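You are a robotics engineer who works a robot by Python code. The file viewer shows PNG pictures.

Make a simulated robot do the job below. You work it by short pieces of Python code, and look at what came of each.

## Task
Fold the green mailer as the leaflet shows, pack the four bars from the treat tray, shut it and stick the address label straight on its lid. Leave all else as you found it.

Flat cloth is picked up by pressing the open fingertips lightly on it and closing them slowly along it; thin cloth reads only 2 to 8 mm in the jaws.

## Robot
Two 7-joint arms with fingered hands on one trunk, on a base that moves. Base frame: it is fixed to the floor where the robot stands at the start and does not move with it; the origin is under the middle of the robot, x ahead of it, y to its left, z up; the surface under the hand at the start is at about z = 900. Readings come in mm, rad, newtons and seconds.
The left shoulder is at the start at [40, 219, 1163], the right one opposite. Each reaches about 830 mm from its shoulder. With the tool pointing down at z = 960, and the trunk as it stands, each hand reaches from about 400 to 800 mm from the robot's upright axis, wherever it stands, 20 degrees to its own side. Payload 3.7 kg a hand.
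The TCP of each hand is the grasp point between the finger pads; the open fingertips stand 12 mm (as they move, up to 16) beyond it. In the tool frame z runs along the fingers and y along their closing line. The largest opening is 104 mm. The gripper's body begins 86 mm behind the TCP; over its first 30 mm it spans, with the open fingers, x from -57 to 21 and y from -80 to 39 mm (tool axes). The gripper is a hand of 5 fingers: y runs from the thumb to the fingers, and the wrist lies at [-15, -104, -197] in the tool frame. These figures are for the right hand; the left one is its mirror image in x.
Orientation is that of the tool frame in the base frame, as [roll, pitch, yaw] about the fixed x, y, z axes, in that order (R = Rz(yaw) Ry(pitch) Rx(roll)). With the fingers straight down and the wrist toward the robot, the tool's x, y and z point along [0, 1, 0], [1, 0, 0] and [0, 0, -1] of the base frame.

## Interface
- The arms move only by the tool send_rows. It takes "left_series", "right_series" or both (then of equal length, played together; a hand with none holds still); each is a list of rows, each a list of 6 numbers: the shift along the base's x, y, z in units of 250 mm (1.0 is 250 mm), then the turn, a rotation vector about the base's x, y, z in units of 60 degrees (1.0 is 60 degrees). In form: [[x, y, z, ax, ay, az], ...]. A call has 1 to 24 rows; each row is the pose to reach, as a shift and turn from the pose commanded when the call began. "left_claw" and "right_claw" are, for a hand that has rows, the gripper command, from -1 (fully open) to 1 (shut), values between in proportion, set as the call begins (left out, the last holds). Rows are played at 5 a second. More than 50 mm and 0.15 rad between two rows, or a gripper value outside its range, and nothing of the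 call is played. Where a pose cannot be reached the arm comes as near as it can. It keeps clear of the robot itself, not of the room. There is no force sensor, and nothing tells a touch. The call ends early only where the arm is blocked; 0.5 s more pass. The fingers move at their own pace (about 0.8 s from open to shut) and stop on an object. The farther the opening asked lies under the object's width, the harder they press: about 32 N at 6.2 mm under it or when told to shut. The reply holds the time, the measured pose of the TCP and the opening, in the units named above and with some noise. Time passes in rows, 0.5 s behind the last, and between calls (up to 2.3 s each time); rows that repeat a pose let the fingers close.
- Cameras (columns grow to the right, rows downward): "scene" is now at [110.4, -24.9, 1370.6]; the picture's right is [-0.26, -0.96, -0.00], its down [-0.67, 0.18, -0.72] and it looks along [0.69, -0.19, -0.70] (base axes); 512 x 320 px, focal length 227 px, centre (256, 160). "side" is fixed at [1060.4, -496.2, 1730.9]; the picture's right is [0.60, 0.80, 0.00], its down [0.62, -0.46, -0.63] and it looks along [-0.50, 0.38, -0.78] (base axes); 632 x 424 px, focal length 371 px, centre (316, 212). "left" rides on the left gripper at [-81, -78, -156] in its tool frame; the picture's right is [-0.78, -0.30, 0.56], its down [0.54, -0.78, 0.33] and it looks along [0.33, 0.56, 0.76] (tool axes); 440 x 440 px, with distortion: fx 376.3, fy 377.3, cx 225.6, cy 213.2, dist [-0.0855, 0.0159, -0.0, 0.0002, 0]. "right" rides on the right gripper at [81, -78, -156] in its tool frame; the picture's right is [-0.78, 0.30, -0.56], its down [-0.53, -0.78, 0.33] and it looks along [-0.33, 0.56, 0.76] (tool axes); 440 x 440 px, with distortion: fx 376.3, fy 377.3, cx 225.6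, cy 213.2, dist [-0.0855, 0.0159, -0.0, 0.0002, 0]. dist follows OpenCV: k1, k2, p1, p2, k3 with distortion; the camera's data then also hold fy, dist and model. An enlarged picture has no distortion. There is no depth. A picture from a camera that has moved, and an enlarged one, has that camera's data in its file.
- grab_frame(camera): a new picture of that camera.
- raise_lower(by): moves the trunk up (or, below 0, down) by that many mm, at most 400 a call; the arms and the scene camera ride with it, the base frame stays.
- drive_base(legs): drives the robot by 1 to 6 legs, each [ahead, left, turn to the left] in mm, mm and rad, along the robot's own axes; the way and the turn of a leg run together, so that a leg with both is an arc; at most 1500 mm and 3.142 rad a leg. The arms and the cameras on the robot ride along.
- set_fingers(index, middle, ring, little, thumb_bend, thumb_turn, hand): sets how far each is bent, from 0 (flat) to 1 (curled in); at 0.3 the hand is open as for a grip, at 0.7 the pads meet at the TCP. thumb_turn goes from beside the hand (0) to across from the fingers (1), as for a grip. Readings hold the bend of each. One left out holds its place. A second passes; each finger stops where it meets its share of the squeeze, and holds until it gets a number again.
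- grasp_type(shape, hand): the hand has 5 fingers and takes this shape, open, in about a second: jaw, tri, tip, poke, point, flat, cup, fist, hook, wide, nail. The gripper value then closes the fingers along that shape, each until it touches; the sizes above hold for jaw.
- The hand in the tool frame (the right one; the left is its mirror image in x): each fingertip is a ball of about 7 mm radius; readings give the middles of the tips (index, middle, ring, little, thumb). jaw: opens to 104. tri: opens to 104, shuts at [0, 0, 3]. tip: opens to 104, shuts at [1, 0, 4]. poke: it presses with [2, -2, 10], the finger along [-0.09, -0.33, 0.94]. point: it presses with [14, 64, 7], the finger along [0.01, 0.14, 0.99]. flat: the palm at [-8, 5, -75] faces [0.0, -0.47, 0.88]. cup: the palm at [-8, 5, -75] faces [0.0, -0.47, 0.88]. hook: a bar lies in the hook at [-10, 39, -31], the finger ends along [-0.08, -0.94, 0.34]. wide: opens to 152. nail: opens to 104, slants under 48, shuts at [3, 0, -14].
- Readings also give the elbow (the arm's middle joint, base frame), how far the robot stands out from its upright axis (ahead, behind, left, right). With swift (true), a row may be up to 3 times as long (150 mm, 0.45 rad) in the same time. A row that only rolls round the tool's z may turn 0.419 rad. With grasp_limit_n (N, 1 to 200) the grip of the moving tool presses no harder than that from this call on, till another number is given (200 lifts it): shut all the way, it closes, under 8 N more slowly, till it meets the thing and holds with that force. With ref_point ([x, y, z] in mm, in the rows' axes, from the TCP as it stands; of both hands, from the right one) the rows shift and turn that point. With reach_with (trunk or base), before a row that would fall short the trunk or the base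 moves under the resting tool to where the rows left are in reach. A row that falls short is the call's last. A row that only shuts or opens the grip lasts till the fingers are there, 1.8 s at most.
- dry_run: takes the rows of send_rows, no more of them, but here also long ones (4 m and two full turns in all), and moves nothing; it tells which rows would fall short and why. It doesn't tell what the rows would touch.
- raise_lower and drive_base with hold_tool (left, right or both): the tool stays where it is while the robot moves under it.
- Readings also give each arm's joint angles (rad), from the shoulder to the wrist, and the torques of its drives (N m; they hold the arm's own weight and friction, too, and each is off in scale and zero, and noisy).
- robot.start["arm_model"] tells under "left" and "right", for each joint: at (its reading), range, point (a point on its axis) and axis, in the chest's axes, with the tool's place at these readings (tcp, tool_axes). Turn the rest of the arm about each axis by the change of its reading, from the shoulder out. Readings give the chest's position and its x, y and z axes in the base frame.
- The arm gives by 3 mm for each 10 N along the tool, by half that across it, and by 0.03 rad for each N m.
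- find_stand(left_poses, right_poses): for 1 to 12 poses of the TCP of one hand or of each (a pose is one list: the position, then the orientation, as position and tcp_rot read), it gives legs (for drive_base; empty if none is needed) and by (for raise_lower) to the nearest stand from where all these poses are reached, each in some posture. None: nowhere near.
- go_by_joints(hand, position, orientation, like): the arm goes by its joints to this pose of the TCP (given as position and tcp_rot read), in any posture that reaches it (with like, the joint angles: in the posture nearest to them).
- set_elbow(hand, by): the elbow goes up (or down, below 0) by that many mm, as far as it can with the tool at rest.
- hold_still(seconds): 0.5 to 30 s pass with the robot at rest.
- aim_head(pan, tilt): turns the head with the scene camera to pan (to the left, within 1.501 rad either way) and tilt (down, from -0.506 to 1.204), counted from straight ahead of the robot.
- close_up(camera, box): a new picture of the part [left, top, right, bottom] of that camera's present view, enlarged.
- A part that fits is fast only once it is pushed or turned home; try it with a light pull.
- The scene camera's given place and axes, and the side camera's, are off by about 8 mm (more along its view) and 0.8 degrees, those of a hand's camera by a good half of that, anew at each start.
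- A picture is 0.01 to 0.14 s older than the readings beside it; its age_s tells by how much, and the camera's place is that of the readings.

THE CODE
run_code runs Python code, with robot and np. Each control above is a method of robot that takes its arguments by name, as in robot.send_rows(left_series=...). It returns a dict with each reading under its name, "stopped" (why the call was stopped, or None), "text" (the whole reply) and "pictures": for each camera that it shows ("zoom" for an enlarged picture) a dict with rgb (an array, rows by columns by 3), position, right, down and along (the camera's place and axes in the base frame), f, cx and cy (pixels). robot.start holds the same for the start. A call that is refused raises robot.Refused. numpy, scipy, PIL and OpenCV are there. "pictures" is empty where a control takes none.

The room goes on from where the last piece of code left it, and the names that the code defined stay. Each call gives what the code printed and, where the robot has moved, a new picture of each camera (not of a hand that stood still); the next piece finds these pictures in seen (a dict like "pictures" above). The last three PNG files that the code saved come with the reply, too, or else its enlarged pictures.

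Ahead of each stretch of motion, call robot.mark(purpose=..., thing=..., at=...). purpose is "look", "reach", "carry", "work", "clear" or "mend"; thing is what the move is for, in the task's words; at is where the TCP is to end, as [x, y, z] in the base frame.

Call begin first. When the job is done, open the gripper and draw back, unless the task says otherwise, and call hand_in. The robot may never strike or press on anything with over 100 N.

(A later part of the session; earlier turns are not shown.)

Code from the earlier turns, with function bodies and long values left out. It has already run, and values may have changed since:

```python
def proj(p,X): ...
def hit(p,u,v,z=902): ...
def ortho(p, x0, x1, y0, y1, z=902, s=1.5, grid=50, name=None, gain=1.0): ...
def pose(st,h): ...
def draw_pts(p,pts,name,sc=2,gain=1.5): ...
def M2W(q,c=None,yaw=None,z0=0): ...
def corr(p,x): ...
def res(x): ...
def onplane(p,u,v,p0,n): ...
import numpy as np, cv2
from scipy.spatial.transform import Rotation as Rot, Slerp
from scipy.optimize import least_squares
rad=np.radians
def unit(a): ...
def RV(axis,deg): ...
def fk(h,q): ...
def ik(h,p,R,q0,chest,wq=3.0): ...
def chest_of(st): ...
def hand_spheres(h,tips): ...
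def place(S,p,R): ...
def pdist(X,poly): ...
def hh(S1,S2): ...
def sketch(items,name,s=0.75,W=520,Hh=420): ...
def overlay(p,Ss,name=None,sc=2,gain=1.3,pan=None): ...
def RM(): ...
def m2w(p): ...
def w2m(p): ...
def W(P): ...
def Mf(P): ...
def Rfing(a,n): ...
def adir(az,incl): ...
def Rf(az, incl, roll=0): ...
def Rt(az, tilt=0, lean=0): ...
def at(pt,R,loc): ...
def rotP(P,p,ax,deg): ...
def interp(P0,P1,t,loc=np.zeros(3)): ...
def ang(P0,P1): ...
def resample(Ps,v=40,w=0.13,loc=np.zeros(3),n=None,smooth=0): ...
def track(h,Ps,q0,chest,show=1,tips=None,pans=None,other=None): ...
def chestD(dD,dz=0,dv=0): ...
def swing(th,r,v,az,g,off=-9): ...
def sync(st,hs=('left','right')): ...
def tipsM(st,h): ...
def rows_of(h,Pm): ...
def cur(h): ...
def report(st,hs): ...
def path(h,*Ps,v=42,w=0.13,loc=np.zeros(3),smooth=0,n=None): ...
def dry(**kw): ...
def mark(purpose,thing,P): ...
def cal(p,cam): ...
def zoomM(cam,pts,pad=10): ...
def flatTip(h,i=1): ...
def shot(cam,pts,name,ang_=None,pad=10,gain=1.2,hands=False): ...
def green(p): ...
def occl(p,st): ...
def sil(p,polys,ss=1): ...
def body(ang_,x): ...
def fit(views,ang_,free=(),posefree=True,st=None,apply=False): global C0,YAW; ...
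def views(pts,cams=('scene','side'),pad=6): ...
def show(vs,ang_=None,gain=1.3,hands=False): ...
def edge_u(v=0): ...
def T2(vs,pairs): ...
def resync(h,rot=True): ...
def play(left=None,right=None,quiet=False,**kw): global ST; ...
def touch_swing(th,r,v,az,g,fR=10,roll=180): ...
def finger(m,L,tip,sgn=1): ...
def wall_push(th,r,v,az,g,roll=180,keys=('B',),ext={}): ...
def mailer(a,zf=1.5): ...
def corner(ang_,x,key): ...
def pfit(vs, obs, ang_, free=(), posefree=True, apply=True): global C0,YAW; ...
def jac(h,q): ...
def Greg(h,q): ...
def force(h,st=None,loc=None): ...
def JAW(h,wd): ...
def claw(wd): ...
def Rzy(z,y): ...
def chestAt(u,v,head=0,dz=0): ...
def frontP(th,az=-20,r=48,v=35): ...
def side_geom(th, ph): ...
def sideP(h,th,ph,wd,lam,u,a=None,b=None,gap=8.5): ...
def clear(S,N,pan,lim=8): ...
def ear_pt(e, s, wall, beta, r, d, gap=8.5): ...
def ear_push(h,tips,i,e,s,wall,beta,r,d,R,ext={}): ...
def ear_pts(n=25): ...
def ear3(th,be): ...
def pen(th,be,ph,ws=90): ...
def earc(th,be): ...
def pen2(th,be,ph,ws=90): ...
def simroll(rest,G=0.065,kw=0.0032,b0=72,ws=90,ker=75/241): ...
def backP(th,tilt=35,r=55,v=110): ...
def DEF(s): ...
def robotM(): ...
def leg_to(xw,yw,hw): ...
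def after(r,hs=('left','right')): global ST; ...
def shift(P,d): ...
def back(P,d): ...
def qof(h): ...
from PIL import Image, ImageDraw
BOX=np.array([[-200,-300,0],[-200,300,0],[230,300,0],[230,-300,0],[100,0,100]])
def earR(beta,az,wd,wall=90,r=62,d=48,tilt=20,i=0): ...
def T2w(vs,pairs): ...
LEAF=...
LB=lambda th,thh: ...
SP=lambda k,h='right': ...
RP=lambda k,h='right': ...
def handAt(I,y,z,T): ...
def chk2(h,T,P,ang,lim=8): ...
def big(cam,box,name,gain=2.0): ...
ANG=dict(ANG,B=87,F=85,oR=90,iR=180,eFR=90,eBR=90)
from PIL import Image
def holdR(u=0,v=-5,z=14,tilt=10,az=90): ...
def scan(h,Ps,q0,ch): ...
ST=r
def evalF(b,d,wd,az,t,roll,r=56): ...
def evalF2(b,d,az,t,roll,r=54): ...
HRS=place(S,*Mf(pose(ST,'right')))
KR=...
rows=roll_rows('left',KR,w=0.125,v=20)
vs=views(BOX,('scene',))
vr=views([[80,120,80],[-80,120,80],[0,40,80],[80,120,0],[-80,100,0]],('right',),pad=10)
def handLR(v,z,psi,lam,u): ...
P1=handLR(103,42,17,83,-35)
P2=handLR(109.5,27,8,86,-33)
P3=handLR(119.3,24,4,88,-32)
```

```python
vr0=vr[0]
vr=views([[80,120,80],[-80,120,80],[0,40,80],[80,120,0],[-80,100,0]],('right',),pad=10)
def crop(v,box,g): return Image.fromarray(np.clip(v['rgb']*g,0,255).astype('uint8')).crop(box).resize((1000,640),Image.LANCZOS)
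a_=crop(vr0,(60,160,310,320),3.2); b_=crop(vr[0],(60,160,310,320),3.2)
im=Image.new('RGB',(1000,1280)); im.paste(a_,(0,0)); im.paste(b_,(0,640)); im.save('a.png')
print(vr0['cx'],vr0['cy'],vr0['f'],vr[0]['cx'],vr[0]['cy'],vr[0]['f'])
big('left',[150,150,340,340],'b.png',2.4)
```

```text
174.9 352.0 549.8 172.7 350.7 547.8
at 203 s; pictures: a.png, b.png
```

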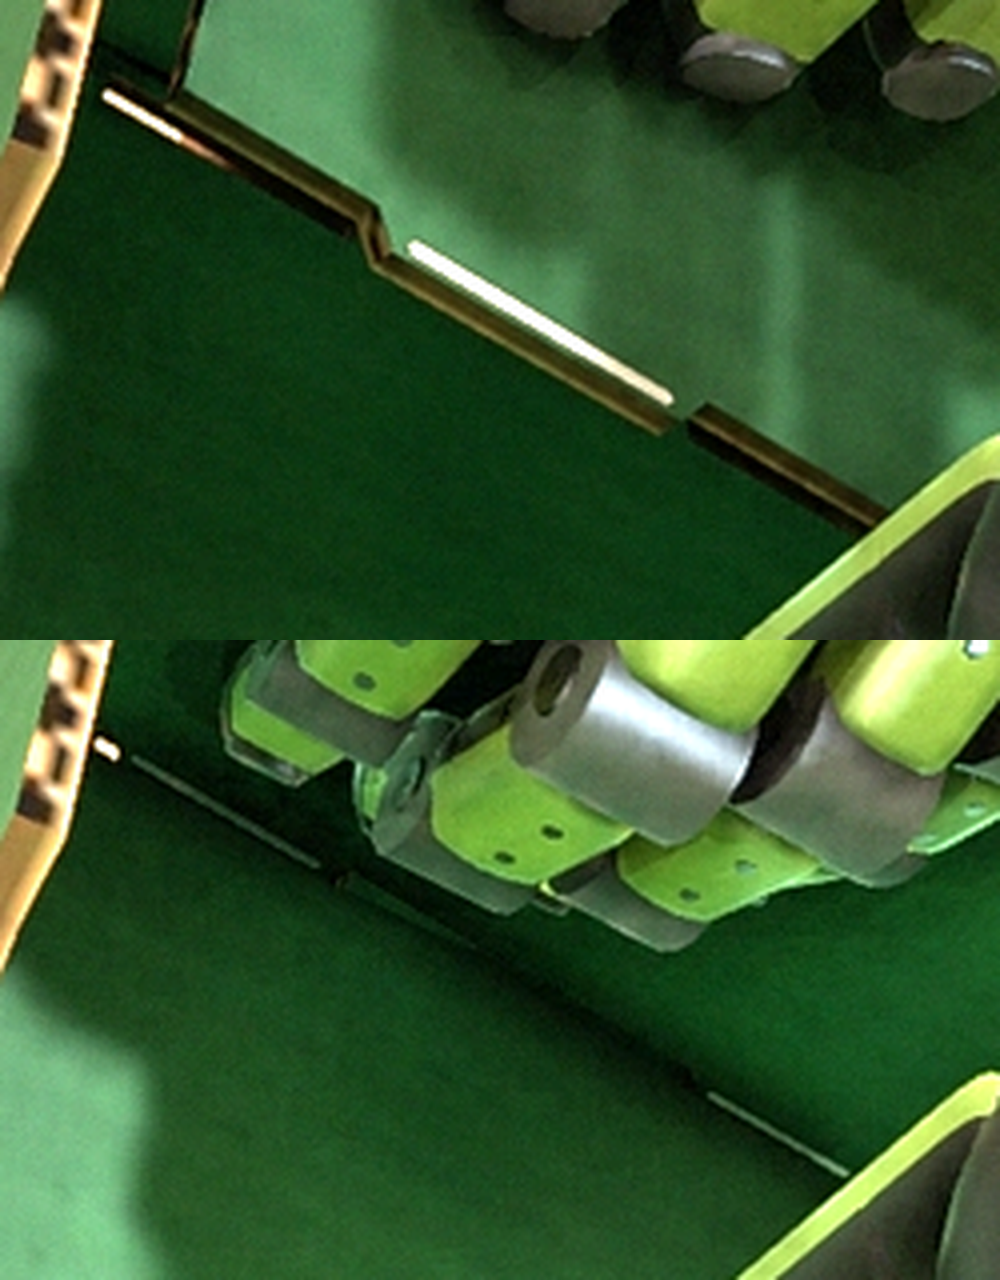

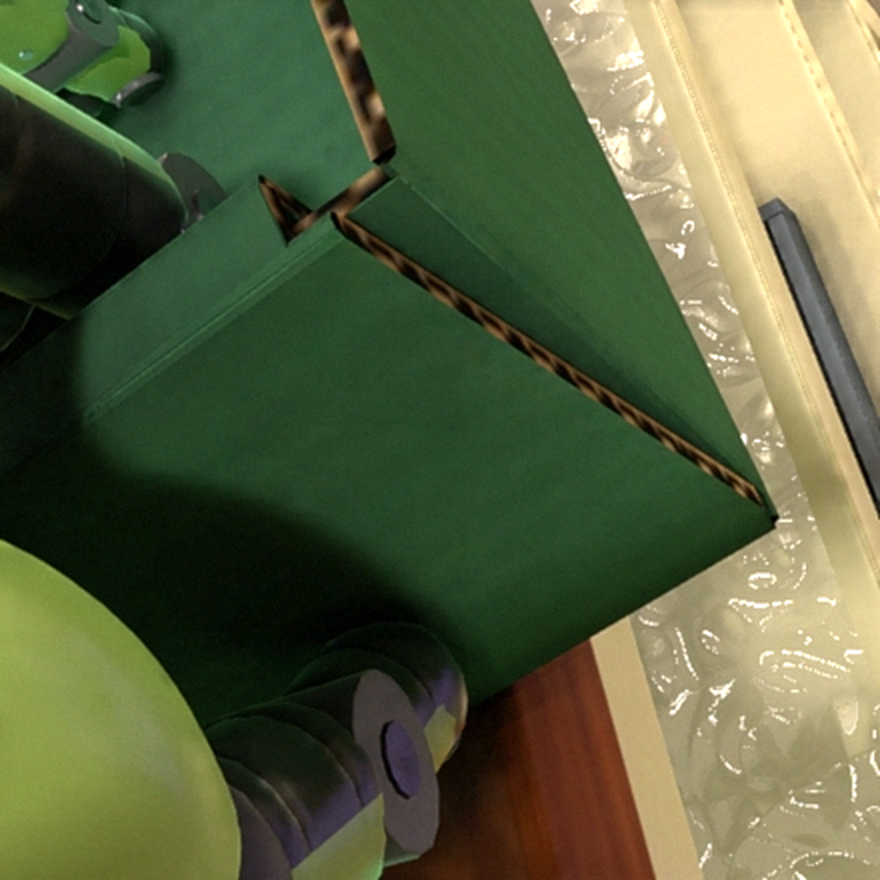

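```python
P4=shift(P3,[0,-2,4])
mark('clear','green mailer (left side)',P4)
play(left=[P4,P4],left_claw=claw(46))
vr=views([[80,120,80],[-80,120,80],[0,40,80],[80,120,0],[-80,100,0]],('right',),pad=10)
b_=crop(vr[0],(60,160,310,320),3.2); b_.save('a.png')
big('scene',[150,130,270,222],'b.png',2.4)
```

```text
left tcp [-33.2 117.9  27.8] dev [-1.2  0.6 -0.2] rot [-0.2  0.   0.1] w 40.8 q [ 1.26  1.04 -1.31  1.74 -1.17  1.12  2.16] elb [-261.  415.  215.]
   tips [[-38.8, 88.7, 26.7], [-22.0, 89.4, 27.3], [-6.0, 89.0, 31.5], [9.3, 90.0, 43.2], [-34.0, 145.8, 23.3]] bend [0.53, 0.54, 0.54, 0.55, 0.55, 1.0]
at 204 s; pictures: scene, left, side, a.png, b.png
```

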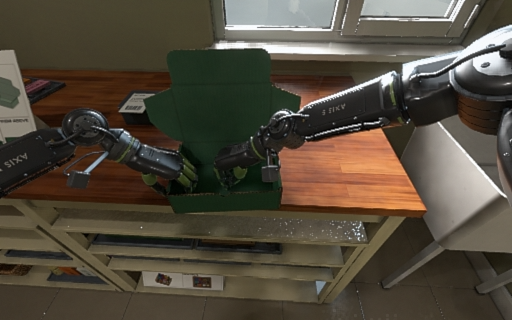

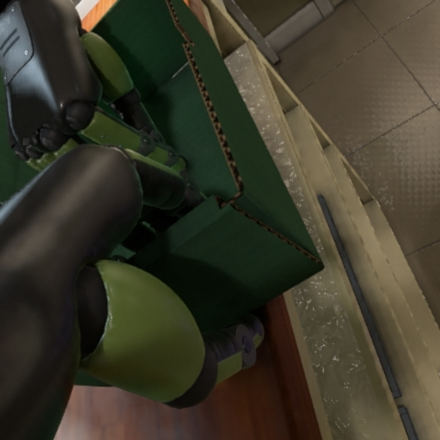

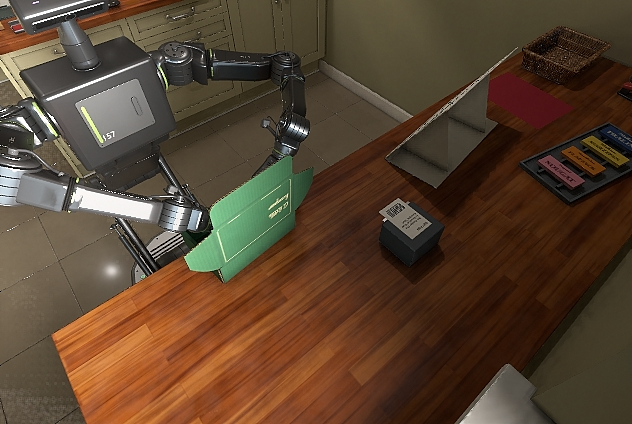

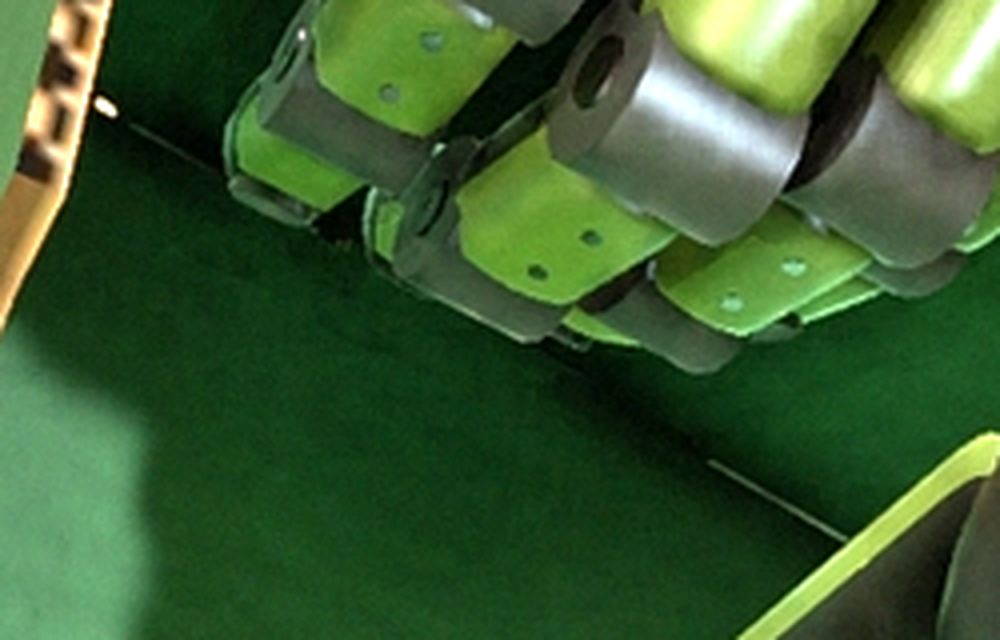

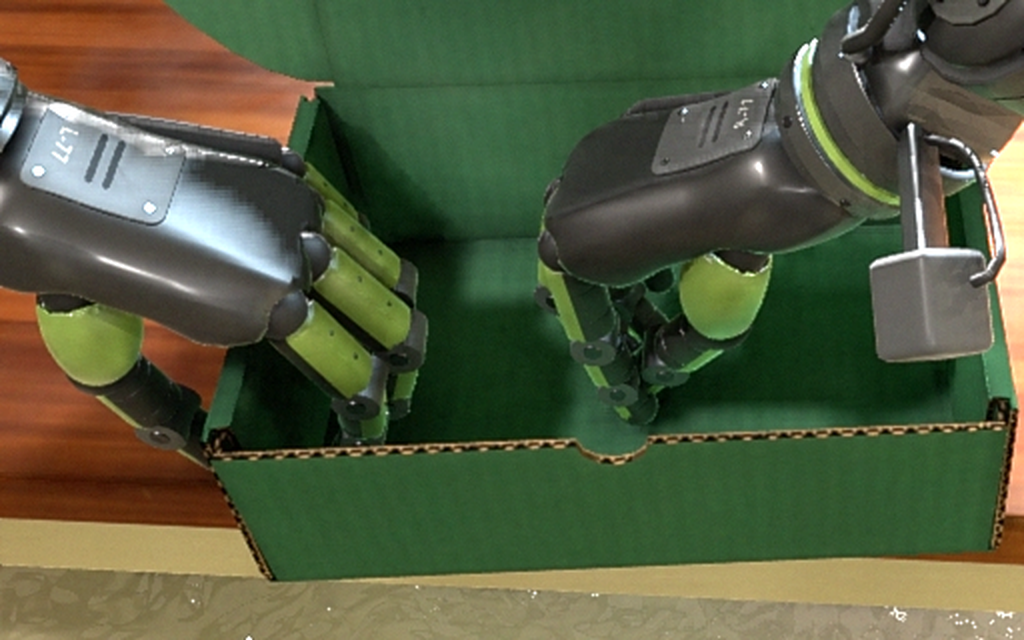

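```python
ANG.update(iL=180,oL=90,B=85,F=86)
r=robot.close_up(camera='side',box=[500,105,632,215]); pT=cal(r['pictures']['zoom'],'side'); print(pT['rgb'].shape)
Image.fromarray(np.clip(pT['rgb']*1.5,0,255).astype('uint8')).resize((pT['rgb'].shape[1]*2,pT['rgb'].shape[0]*2),Image.LANCZOS).save('a.png')
r=robot.grab_frame(camera='side'); pS=cal(r['pictures']['side'],'side')
ortho(pS,250,1100,-450,1400,z=902,s=0.7,grid=100,name='b.png',gain=1.5)
print(LEAF)
```

```text
(424, 632, 3)
[array([[ 463.19,  207.32,  902.  ],
       [ 380.97,  622.89,  902.  ],
       [ 491.51,  624.52, 1180.  ],
       [ 573.73,  208.95, 1180.  ]]), array([[463.19, 207.32, 902.  ],
       [380.97, 622.89, 902.  ],
       [574.63, 662.31, 902.  ],
       [656.85, 246.73, 902.  ]]), array([[ 446.75,  290.43,  902.  ],
       [ 640.4 ,  329.85,  902.  ],
       [ 557.29,  292.06, 1180.  ]]), array([[ 397.41,  539.78,  902.  ],
       [ 591.07,  579.19,  902.  ],
       [ 507.95,  541.41, 1180.  ]])]
at 204 s; pictures: a.png, b.png
```

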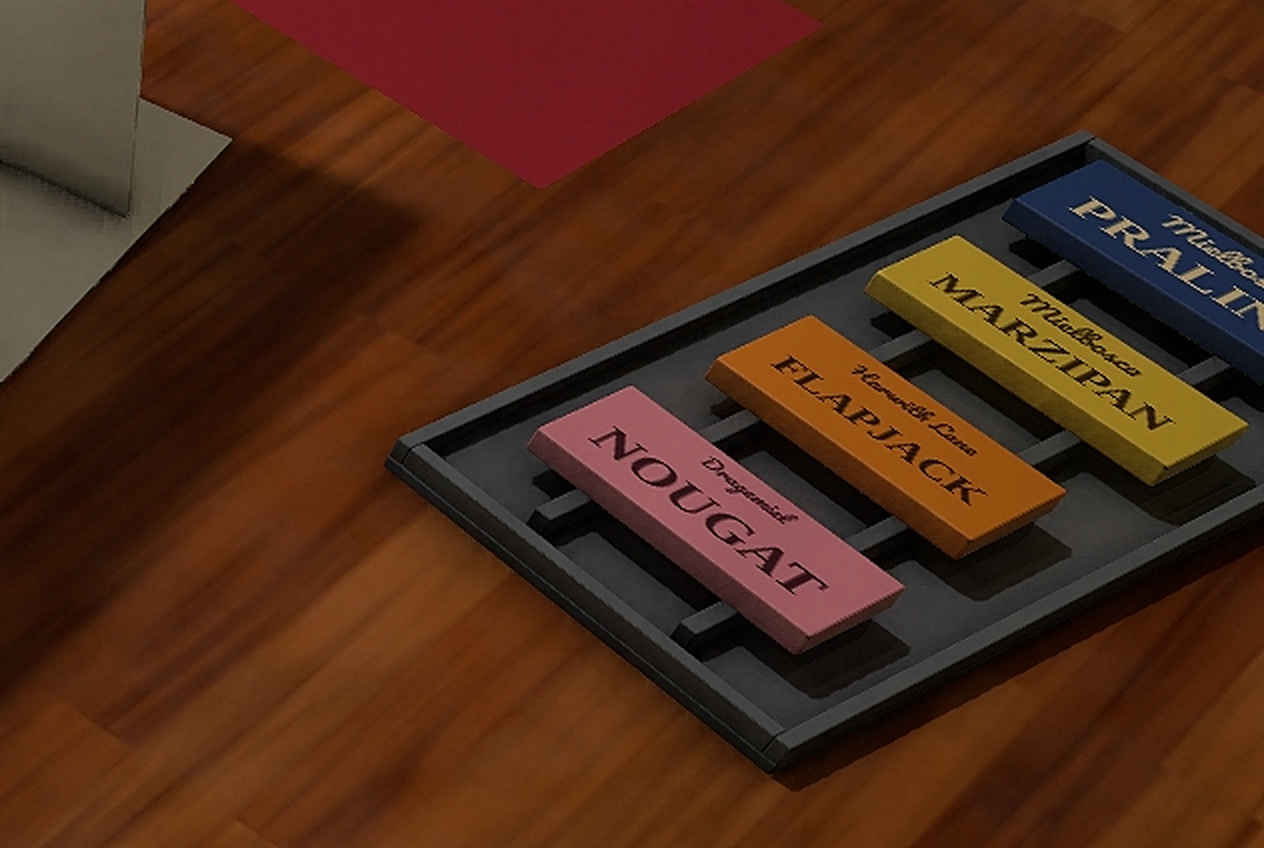

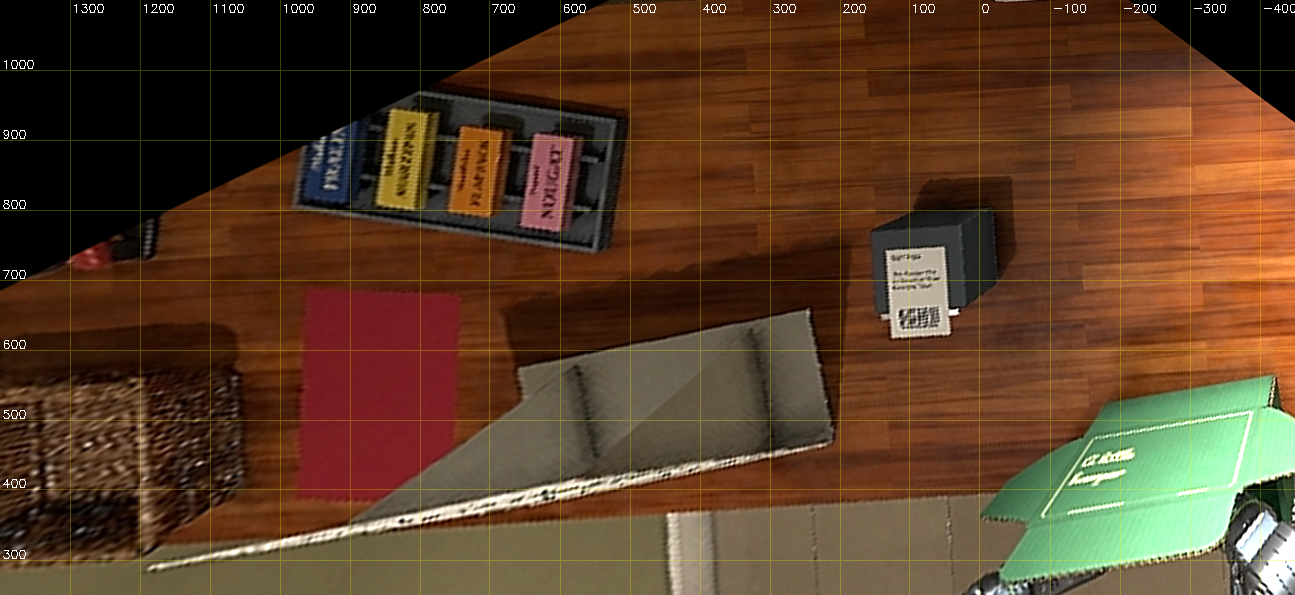

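```python
print(robot.start['stands out'], ST['stands out'])
def H(u,v,z): return np.round(hit(pT,u/2,v/2,z),1)
bars_px={'pink':[(541,427),(633,386),(904,588),(806,637)],'orange':[(720,357),(811,316),(1066,491),(970,540)],'yellow':[(877,272),(958,236),(1249,423),(1166,467)],'blue':[(1016,200),(1100,160)]}
for z in(925,935):
    for k,px in bars_px.items():
        Q=np.array([H(*p,z) for p in px]); 
        if len(Q)==4:
            L=(Q[3]-Q[0]+Q[2]-Q[1])/2; Wd=(Q[1]-Q[0]+Q[2]-Q[3])/2
            print(z,k,np.round(Q.mean(0)),'L',round(np.linalg.norm(L),1),'W',round(np.linalg.norm(Wd),1),'dir',round(np.degrees(np.arctan2(L[1],L[0])),1))
        else: print(z,k,Q,np.linalg.norm(Q[1]-Q[0]))
# heights from vertical edges
def vh(top,bot,z):
    T=hit(pT,top[0]/2,top[1]/2,z); f=lambda h: np.array(proj(pT,T-np.array([0,0,h[0]]))).ravel()[:2]-np.array(bot)/2
    return round(least_squares(f,[10.]).x[0],1)
print('pink thick',vh((806,637),(797,655),930),vh((541,427),(528,445),930),'yellow',vh((1166,467),(1150,486),930),'tray',vh((400,440),(385,466),918))
for p in [(385,466),(772,772)]: print(H(*p,900))
for p in [(400,440),(783,748),(1088,130)]: print(H(*p,917))
R_=Rzy(np.array([0,0,-1.]),np.array([-0.14,-0.99,0]))
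def pl(p,R): return [float(x) for x in p]+[float(x) for x in Rot.from_matrix(R).as_euler('xyz')]
for ps in ([[849,571,930]],[[892,864,930]],[[849,571,930],[892,864,930]]):
    r=robot.find_stand(right_poses=[pl(p,R_) for p in ps]); print({k:r[k] for k in r if k in('legs','by')},r['text'][:300])
```

```text
[652.0, 343.0, 385.0, 530.0] [546.0, 343.0, 556.0, 335.0]
925 pink [846. 588. 925.] L 129.6 W 54.2 dir -9.7
925 orange [861. 688. 925.] L 119.3 W 56.6 dir -9.0
925 yellow [878. 789. 925.] L 134.4 W 52.4 dir -8.6
925 blue [[818.1 868.8 925. ]
 [825.8 925.9 925. ]] 57.6168378167355
935 pink [849. 574. 935.] L 128.0 W 53.5 dir -9.7
935 orange [864. 673. 935.] L 117.9 W 55.8 dir -9.1
935 yellow [880. 773. 935.] L 132.7 W 51.8 dir -8.6
935 blue [[821.  851.8 935. ]
 [828.7 908.3 935. ]] 57.02227634880951
pink thick 8.7 10.4 yellow 10.4 tray 14.6
[744.7 532.7 900. ]
[931.5 506.2 900. ]
[745.6 529.8 917. ]
[930.1 499.9 917. ]
[809.3 957.1 917. ]
{'legs': [[225.0, 1125.0, 0.0], [0.0, 0.0, 1.047]], 'by': 0.0} legs: [[225.0, 1125.0, 0.0], [0.0, 0.0, 1.047]]
by: 0.0
{'legs': None, 'by': None} legs: None
by: None
{'legs': None, 'by': None} legs: None
by: None
at 204 s; pictures: scene, side
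```

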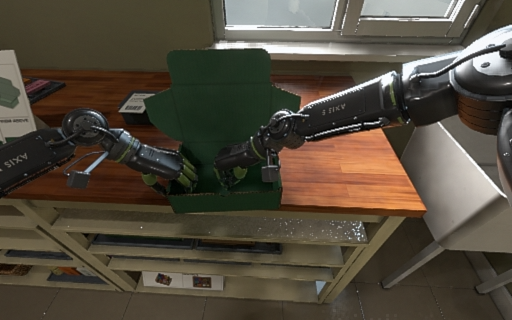

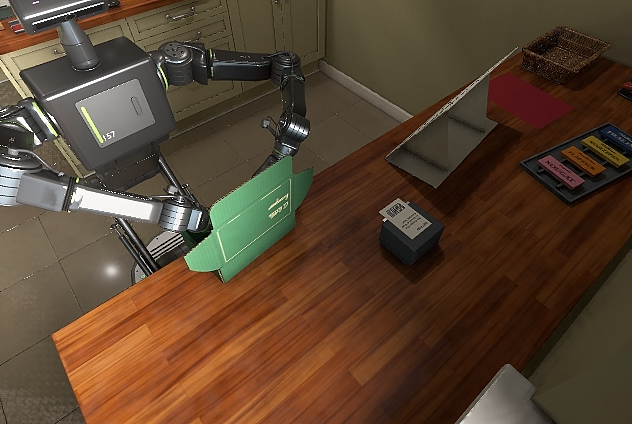

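```python
BAR={'pink':(np.array([848,580,925.]),128,54,-9.7),'orange':(np.array([863,680,925.]),118,56,-9.1),'yellow':(np.array([879,781,925.]),133,52,-8.6),'blue':(np.array([888,878,925.]),130,57,-8.0)}
def barG(h,k,tau,off=0,flip=False):
    c,L,Wd,d=BAR[k]; e=np.array([np.cos(rad(d)),np.sin(rad(d)),0]); n=np.array([-e[1],e[0],0])
    z=e*np.sin(rad(tau))-np.array([0,0,np.cos(rad(tau))]); y=n*(1 if (h=='left')!=flip else -1)
    return (c-off*e,Rzy(z,y))
def stand_world(r):
    if r['legs'] is None: return None
    x,y,h=ST['robot x, y, heading']
    for a,l,t in r['legs']:
        m=h+t/2; s=np.sinc(t/2/np.pi); x+=s*(a*np.cos(m)-l*np.sin(m)); y+=s*(a*np.sin(m)+l*np.cos(m)); h+=t
    return round(x),round(y),round(np.degrees(h)),r['by']
for h in('right','left'):
    for tau in(15,30,45):
        out=[]
        for ks in (['pink'],['orange'],['yellow'],['blue'],list(BAR)):
            r=robot.find_stand(**{h+'_poses':[pl(*barG(h,k,tau,10)) for k in ks]}); out.append(stand_world(r))
        print(h,tau,out)
```

```text
right 15 [(86, 698, 66, 0.0), (86, 698, 66, 0.0), (86, 698, 96, 0.0), (77, 773, 96, 0.0), (77, 773, 96, 0.0)]
right 30 [(86, 698, 66, 0.0), (86, 698, 66, 0.0), (86, 698, 96, 0.0), (77, 773, 96, 0.0), (77, 773, 96, 0.0)]
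right 45 [(86, 698, 36, -100.0), (86, 698, 66, 0.0), (77, 773, 66, -100.0), (77, 773, 96, -100.0), (77, 773, 96, -100.0)]
left 15 [(62, 243, -54, 0.0), (86, 698, -84, 0.0), (86, 698, -84, 0.0), (86, 698, -54, 0.0), (86, 698, -84, 0.0)]
left 30 [(62, 243, -54, 0.0), (45, 392, -54, 0.0), (86, 698, -54, 0.0), (86, 698, -54, 0.0), (86, 698, -84, 0.0)]
left 45 [(70, 168, -54, 0.0), (53, 317, -54, 0.0), (36, 466, -54, -100.0), (86, 698, -54, 0.0), (28, 541, -54, -100.0)]
at 204 s; pictures: scene, side
```

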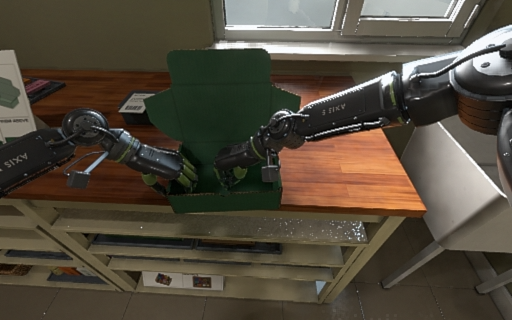

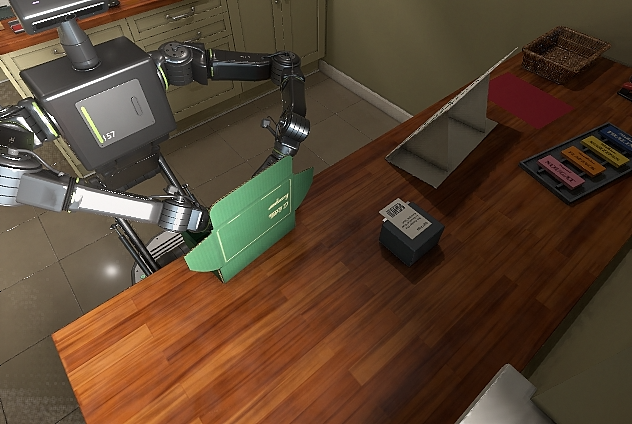

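```python
r=robot.close_up(camera='side',box=[40,160,220,300]); pB=cal(r['pictures']['zoom'],'side')
im=Image.fromarray(np.clip(pB['rgb']*1.7,0,255).astype('uint8')).resize((1264,848),Image.LANCZOS); d=ImageDraw.Draw(im)
x,y,h=ST['robot x, y, heading']
for rad_,col in((260,(255,255,0)),(343,(0,255,255))):
    for z in(200,):
        pts=[tuple(2*np.array(proj(pB,np.array([x+rad_*np.cos(t),y+rad_*np.sin(t),z]))).ravel()[:2]) for t in np.linspace(0,2*np.pi,60)]; d.line(pts,fill=col)
pts=[tuple(2*np.array(proj(pB,np.array([x+a*np.cos(h),y+a*np.sin(h),200]))).ravel()[:2]) for a in(0,343)]; d.line(pts,fill=(255,0,0))
im.save('a.png')
r=robot.grab_frame(camera='scene'); pC=cal(r['pictures']['scene'],'scene')
Image.fromarray(np.clip(pC['rgb']*1.6,0,255).astype('uint8')).resize((1536,960),Image.LANCZOS).save('b.png')
import glob,os
print(sorted(glob.glob('*_left.png'),key=os.path.getmtime)[-5:])
```

```text
[]
at 204 s; pictures: a.png, b.png
```

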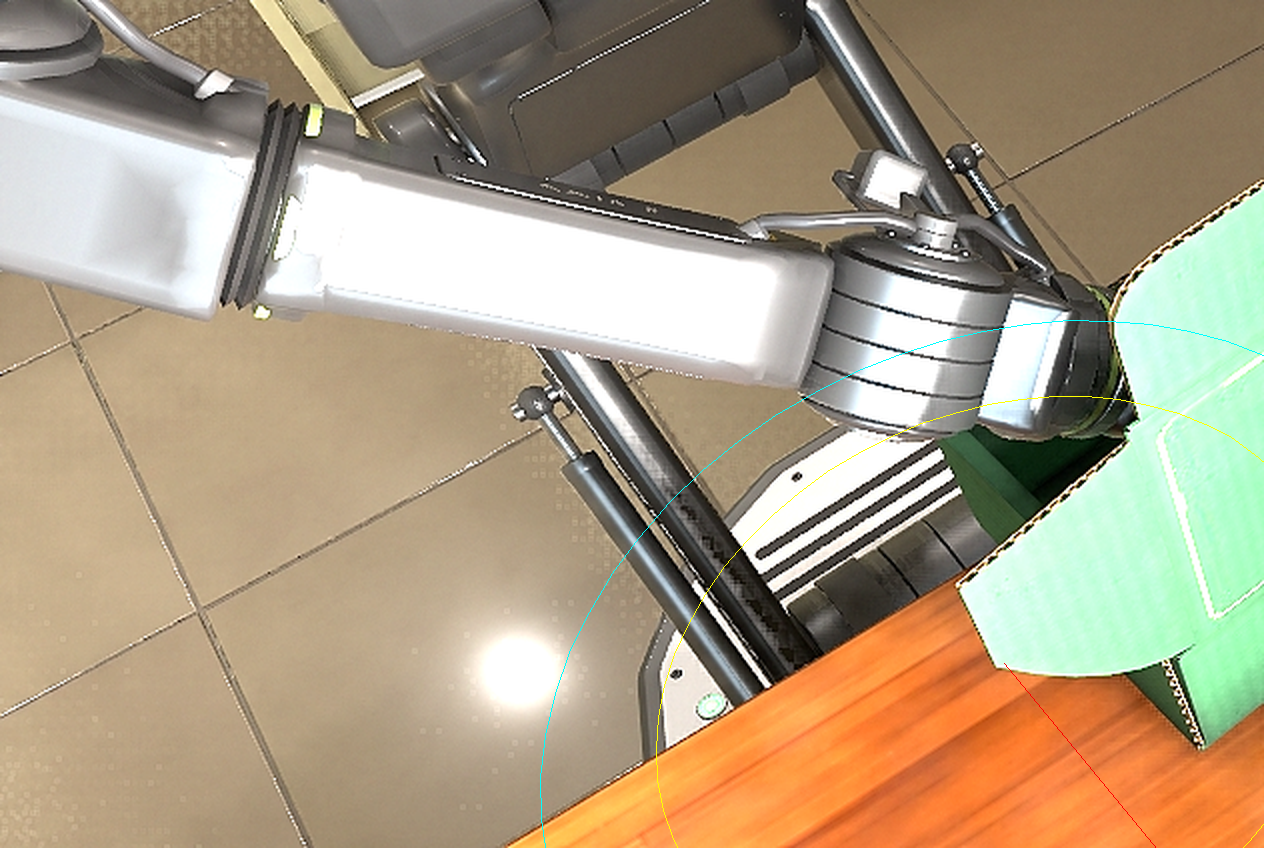

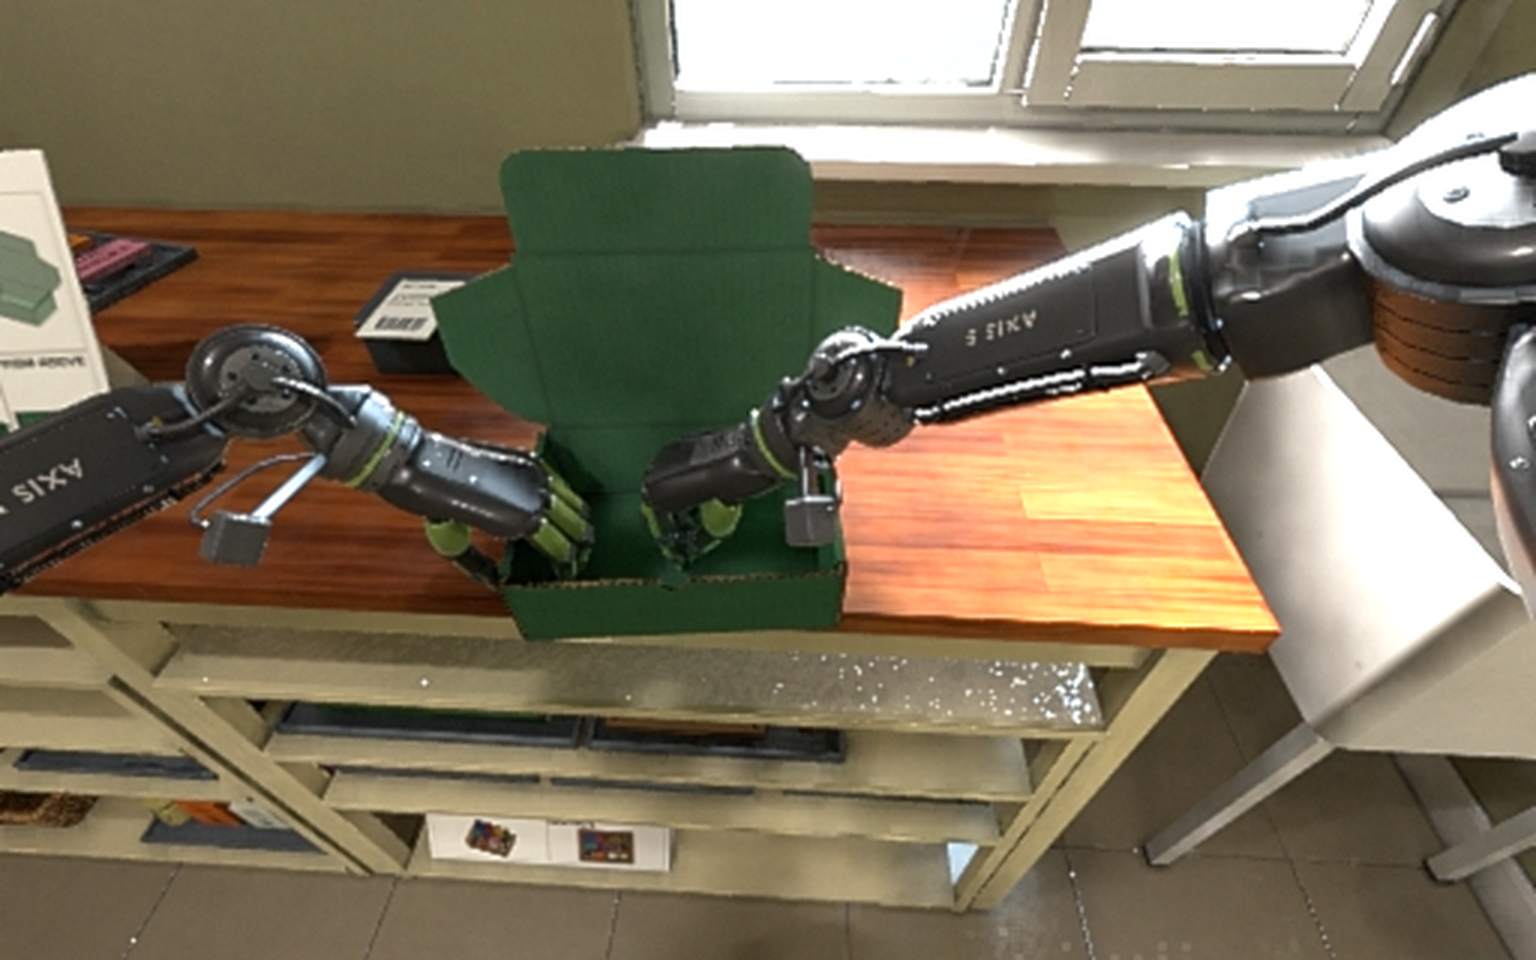

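```python
def xedge(y): return 412-(y+290)*0.0647
for p in [(400,876),(365,874),(960,913),(990,910),(0,851)]:
    X=hit(pC,p[0]/3,p[1]/3,0); print(np.round(X),'behind edge',round(X[0]-xedge(X[1])))
for p in [(1280,630),(0,583),(850,610)]:
    X=hit(pC,p[0]/3,p[1]/3,900); print(np.round(X),'behind edge',round(X[0]-xedge(X[1])))
for z in(100,200,280):
    print(z,[ (round(np.hypot(*(hit(pB,p[0]/2,p[1]/2,z)[:2]-[x,y]))),round(np.degrees(np.arctan2(*(hit(pB,p[0]/2,p[1]/2,z)[:2]-[x,y])[::-1])-h))) for p in [(640,680),(665,612),(770,463),(835,428),(645,760)]])
# side wall on the left
r=robot.close_up(camera='side',box=[300,10,632,232]); pW=cal(r['pictures']['zoom'],'side')
Image.fromarray(np.clip(pW['rgb']*1.7,0,255).astype('uint8')).resize((1264,848),Image.LANCZOS).save('a.png')
for p in [(640/2,138/2),(790/2,245/2)]: print('wall foot',np.round(hit(pS,p[0],p[1],0)))
print(os.listdir('.')[-20:])
```

```text
[383. 273.   0.] behind edge 8
[379. 337.   0.] behind edge 7
[ 444. -722.    0.] behind edge 4
[ 454. -774.    0.] behind edge 11
[ 335. 1025.    0.] behind edge 8
[ 443. -798.  900.] behind edge -1
[364. 259. 900.] behind edge -12
[ 422. -456.  900.] behind edge -1
100 [(340, -140), (353, -151), (391, -175), (386, -184), (312, -127)]
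200 [(281, -130), (283, -142), (304, -172), (297, -183), (268, -115)]
280 [(242, -118), (234, -132), (235, -168), (226, -181), (245, -102)]
wall foot [-1345.  1310.     0.]
wall foot [-414. 1312.    0.]
['o3.png', 'now.json', '.link', '.new', 'a.png', '.mark', 'c.png', 'side_full.png', '.shown', 'o1.png', 'scene_full.png', 'printed.txt', 'o2.png', 'pics', 'b.png']
at 204 s; pictures: a.png
```

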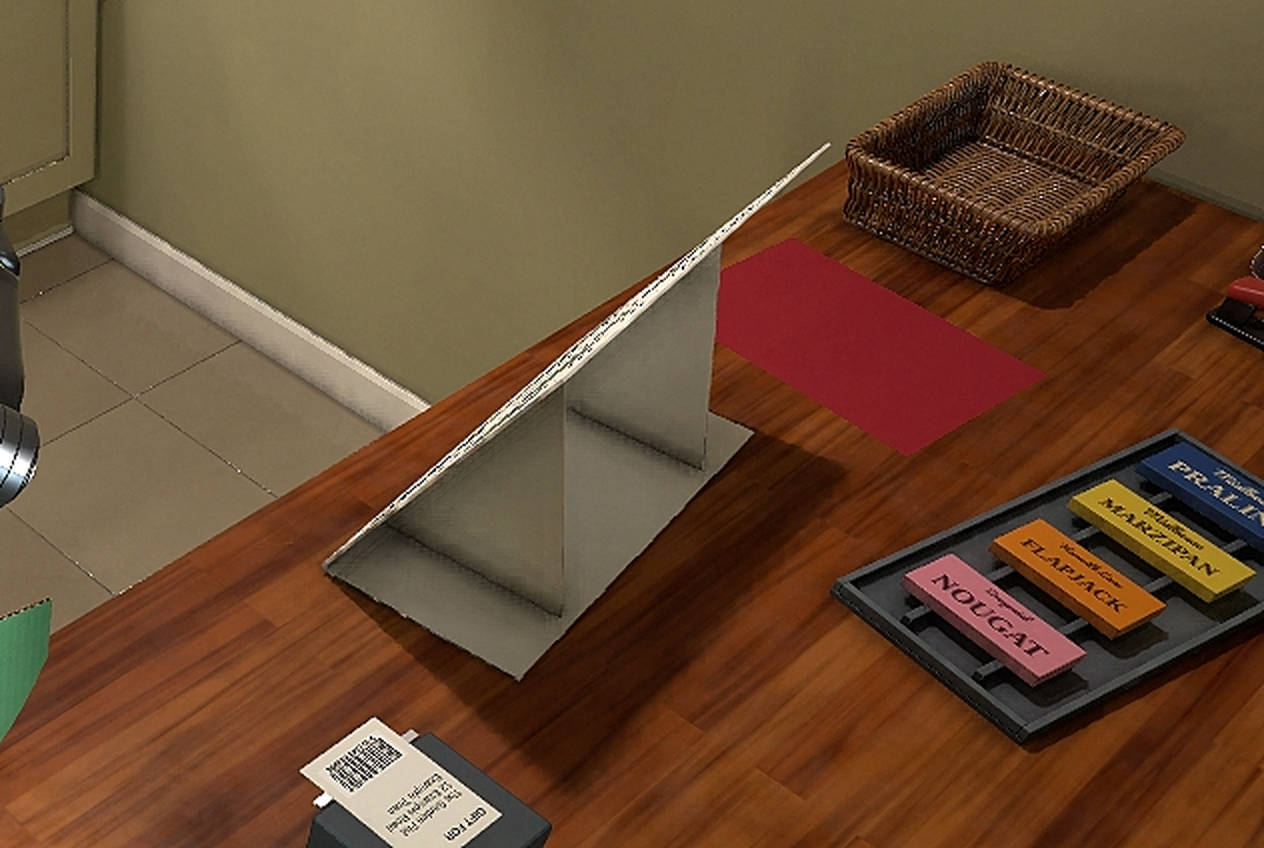

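```python
ANG.update(B=85,lid=3,fR=6,fL=0,tuck=0)
LIDP=[[90,-185,80],[90,185,80],[100,-185,310],[100,185,310],[-80,-124,0],[-80,124,0]]
vs=views(LIDP,('scene','side'))
show6(vs,ANG,[0,0,0,0,0,0],gain=1.6,keys=['B','F','lid','tuck','fL','fR','oR','oL'])
for k in('lid','tuck','fL','fR'): print(k,np.round(mailer(ANG)[k]).tolist())
```

```text
lid [[86.0, -112.0, 79.0], [92.0, -112.0, 233.0], [92.0, 112.0, 233.0], [86.0, 112.0, 79.0]]
tuck [[92.0, -108.0, 233.0], [94.0, -108.0, 286.0], [94.0, -102.0, 300.0], [94.0, -88.0, 306.0], [94.0, 88.0, 306.0], [94.0, 102.0, 300.0], [94.0, 108.0, 286.0], [92.0, 108.0, 233.0]]
fL [[86.0, 112.0, 82.0], [91.0, 112.0, 227.0], [91.0, 181.0, 203.0], [89.0, 181.0, 147.0], [88.0, 163.0, 117.0], [87.0, 141.0, 93.0], [86.0, 124.0, 84.0]]
fR [[86.0, -112.0, 82.0], [91.0, -112.0, 227.0], [83.0, -181.0, 203.0], [81.0, -181.0, 147.0], [82.0, -163.0, 117.0], [84.0, -141.0, 93.0], [85.0, -124.0, 84.0]]
at 204 s; pictures: o1.png, o2.png
```

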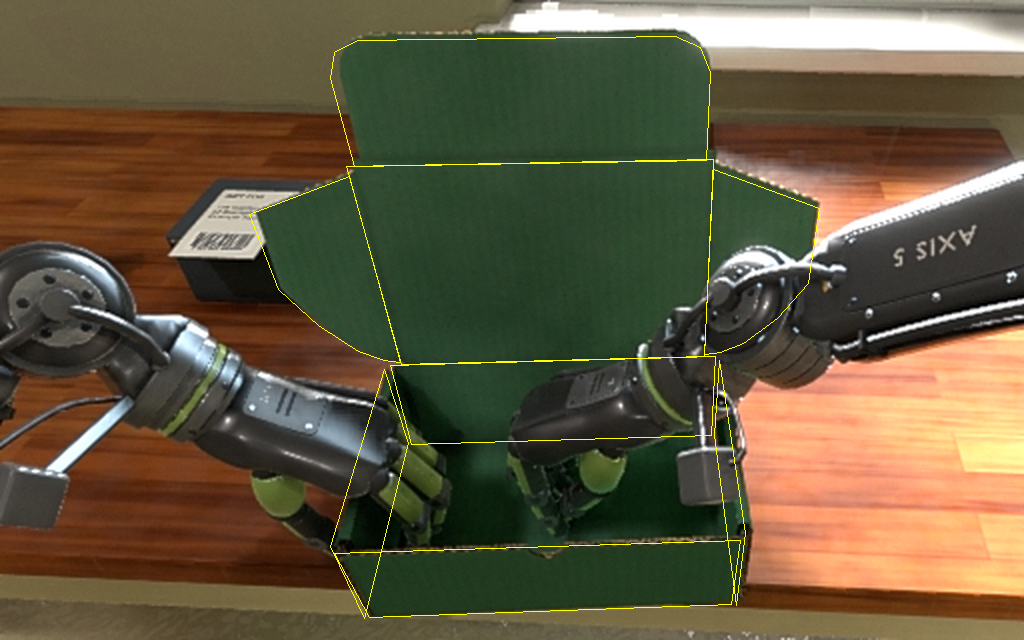

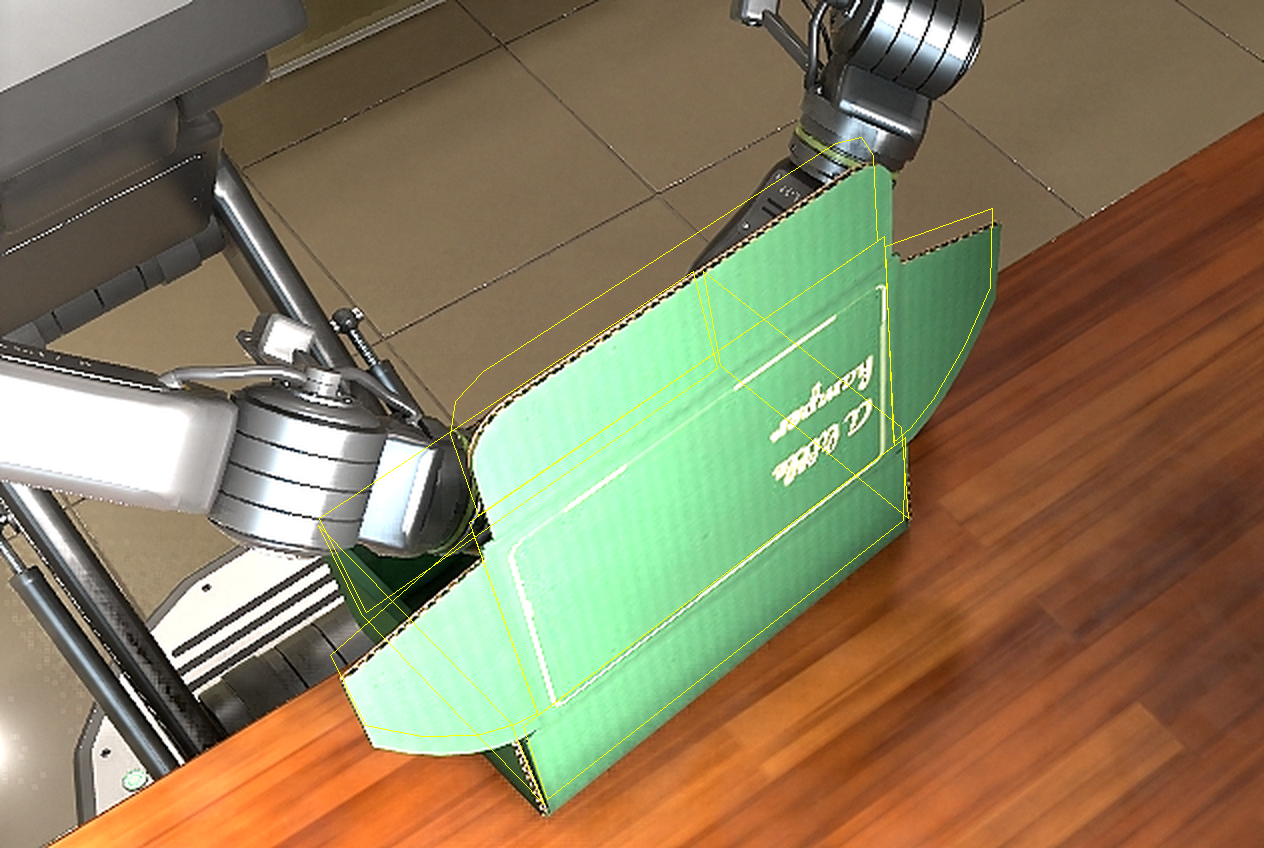

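```python
obs=[(0,('fL',2),(250,213)),(0,('fR',2),(820,206)),(0,('fL',3),(276,286)),(0,('lid',2),(352,167)),(0,('lid',1),(714,158)),(0,('F',2),(338,553)),(0,('F',1),(744,538)),(0,('base',0),(742,603)),(0,('base',3),(370,616)),(0,('lid',3),(402,364)),
(1,('fL',2),(1001,225)),(1,('fR',2),(343,680)),(1,('fR',3),(373,748)),(1,('fL',3),(996,305)),(1,('base',1),(548,812)),(1,('base',2),(910,519)),(1,('lid',1),(484,544)),(1,('lid',2),(892,257))]
a=pfit(vs,obs,ANG,free=('B','F','lid','fL','fR')); ANG.update(a); print(ANG)
show6(vs,ANG,[0,0,0,0,0,0],gain=1.3,keys=['B','F','lid','tuck','fL','fR','oR','oL'])
report(ST,['left','right'])
```

```text
shift [ 1.65 -2.47  0.52] {'B': 74.9, 'F': 85.4, 'lid': 15.2, 'fL': 2.1, 'fR': 8.2} res [3.4 0.9 4.6 1.6 1.3 0.8 1.  1.2 0.2 4.5 2.4 2.1 3.6 2.2 2.3 2.1 0.6 3. ]
C0 [ 461.4 -311.8] yaw 9.59
{'B': 74.9, 'eBR': 90, 'fR': 8.2, 'F': 85.4, 'eFR': 90, 'eFL': 90, 'oR': 90, 'iR': 180, 'lid': 15.2, 'eBL': 90, 'oL': 90, 'iL': 180, 'fL': 2.1, 'tuck': 0}
left tcp [-33.8 120.7  27.8] dev [-1.2  0.6 -0.2] rot [-0.2  0.   0.1] w 40.8 q [ 1.26  1.04 -1.31  1.74 -1.17  1.12  2.16] elb [-259.  419.  215.]
   tips [[-39.6, 91.5, 26.7], [-22.8, 92.1, 27.3], [-6.8, 91.6, 31.5], [8.5, 92.4, 43.2], [-34.3, 148.6, 23.3]] bend [0.53, 0.54, 0.54, 0.55, 0.55, 1.0]
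right tcp [-7.5 -3.7 14.1] dev [-2.8 -0.   5.6] rot [-0.1  0.   0.3] w 0.0 q [ 1.92  0.19 -2.32  1.53 -0.2   0.31  2.  ] elb [-163. -333.  359.]
   tips [[-13.7, -1.5, 10.7], [5.2, -2.0, 12.2], [19.9, -6.4, 14.2], [34.8, -8.6, 27.1], [-4.2, -0.5, 15.5]] bend [0.71, 0.71, 0.71, 0.71, 0.76, 1.0]
at 204 s; pictures: o1.png, o2.png
```

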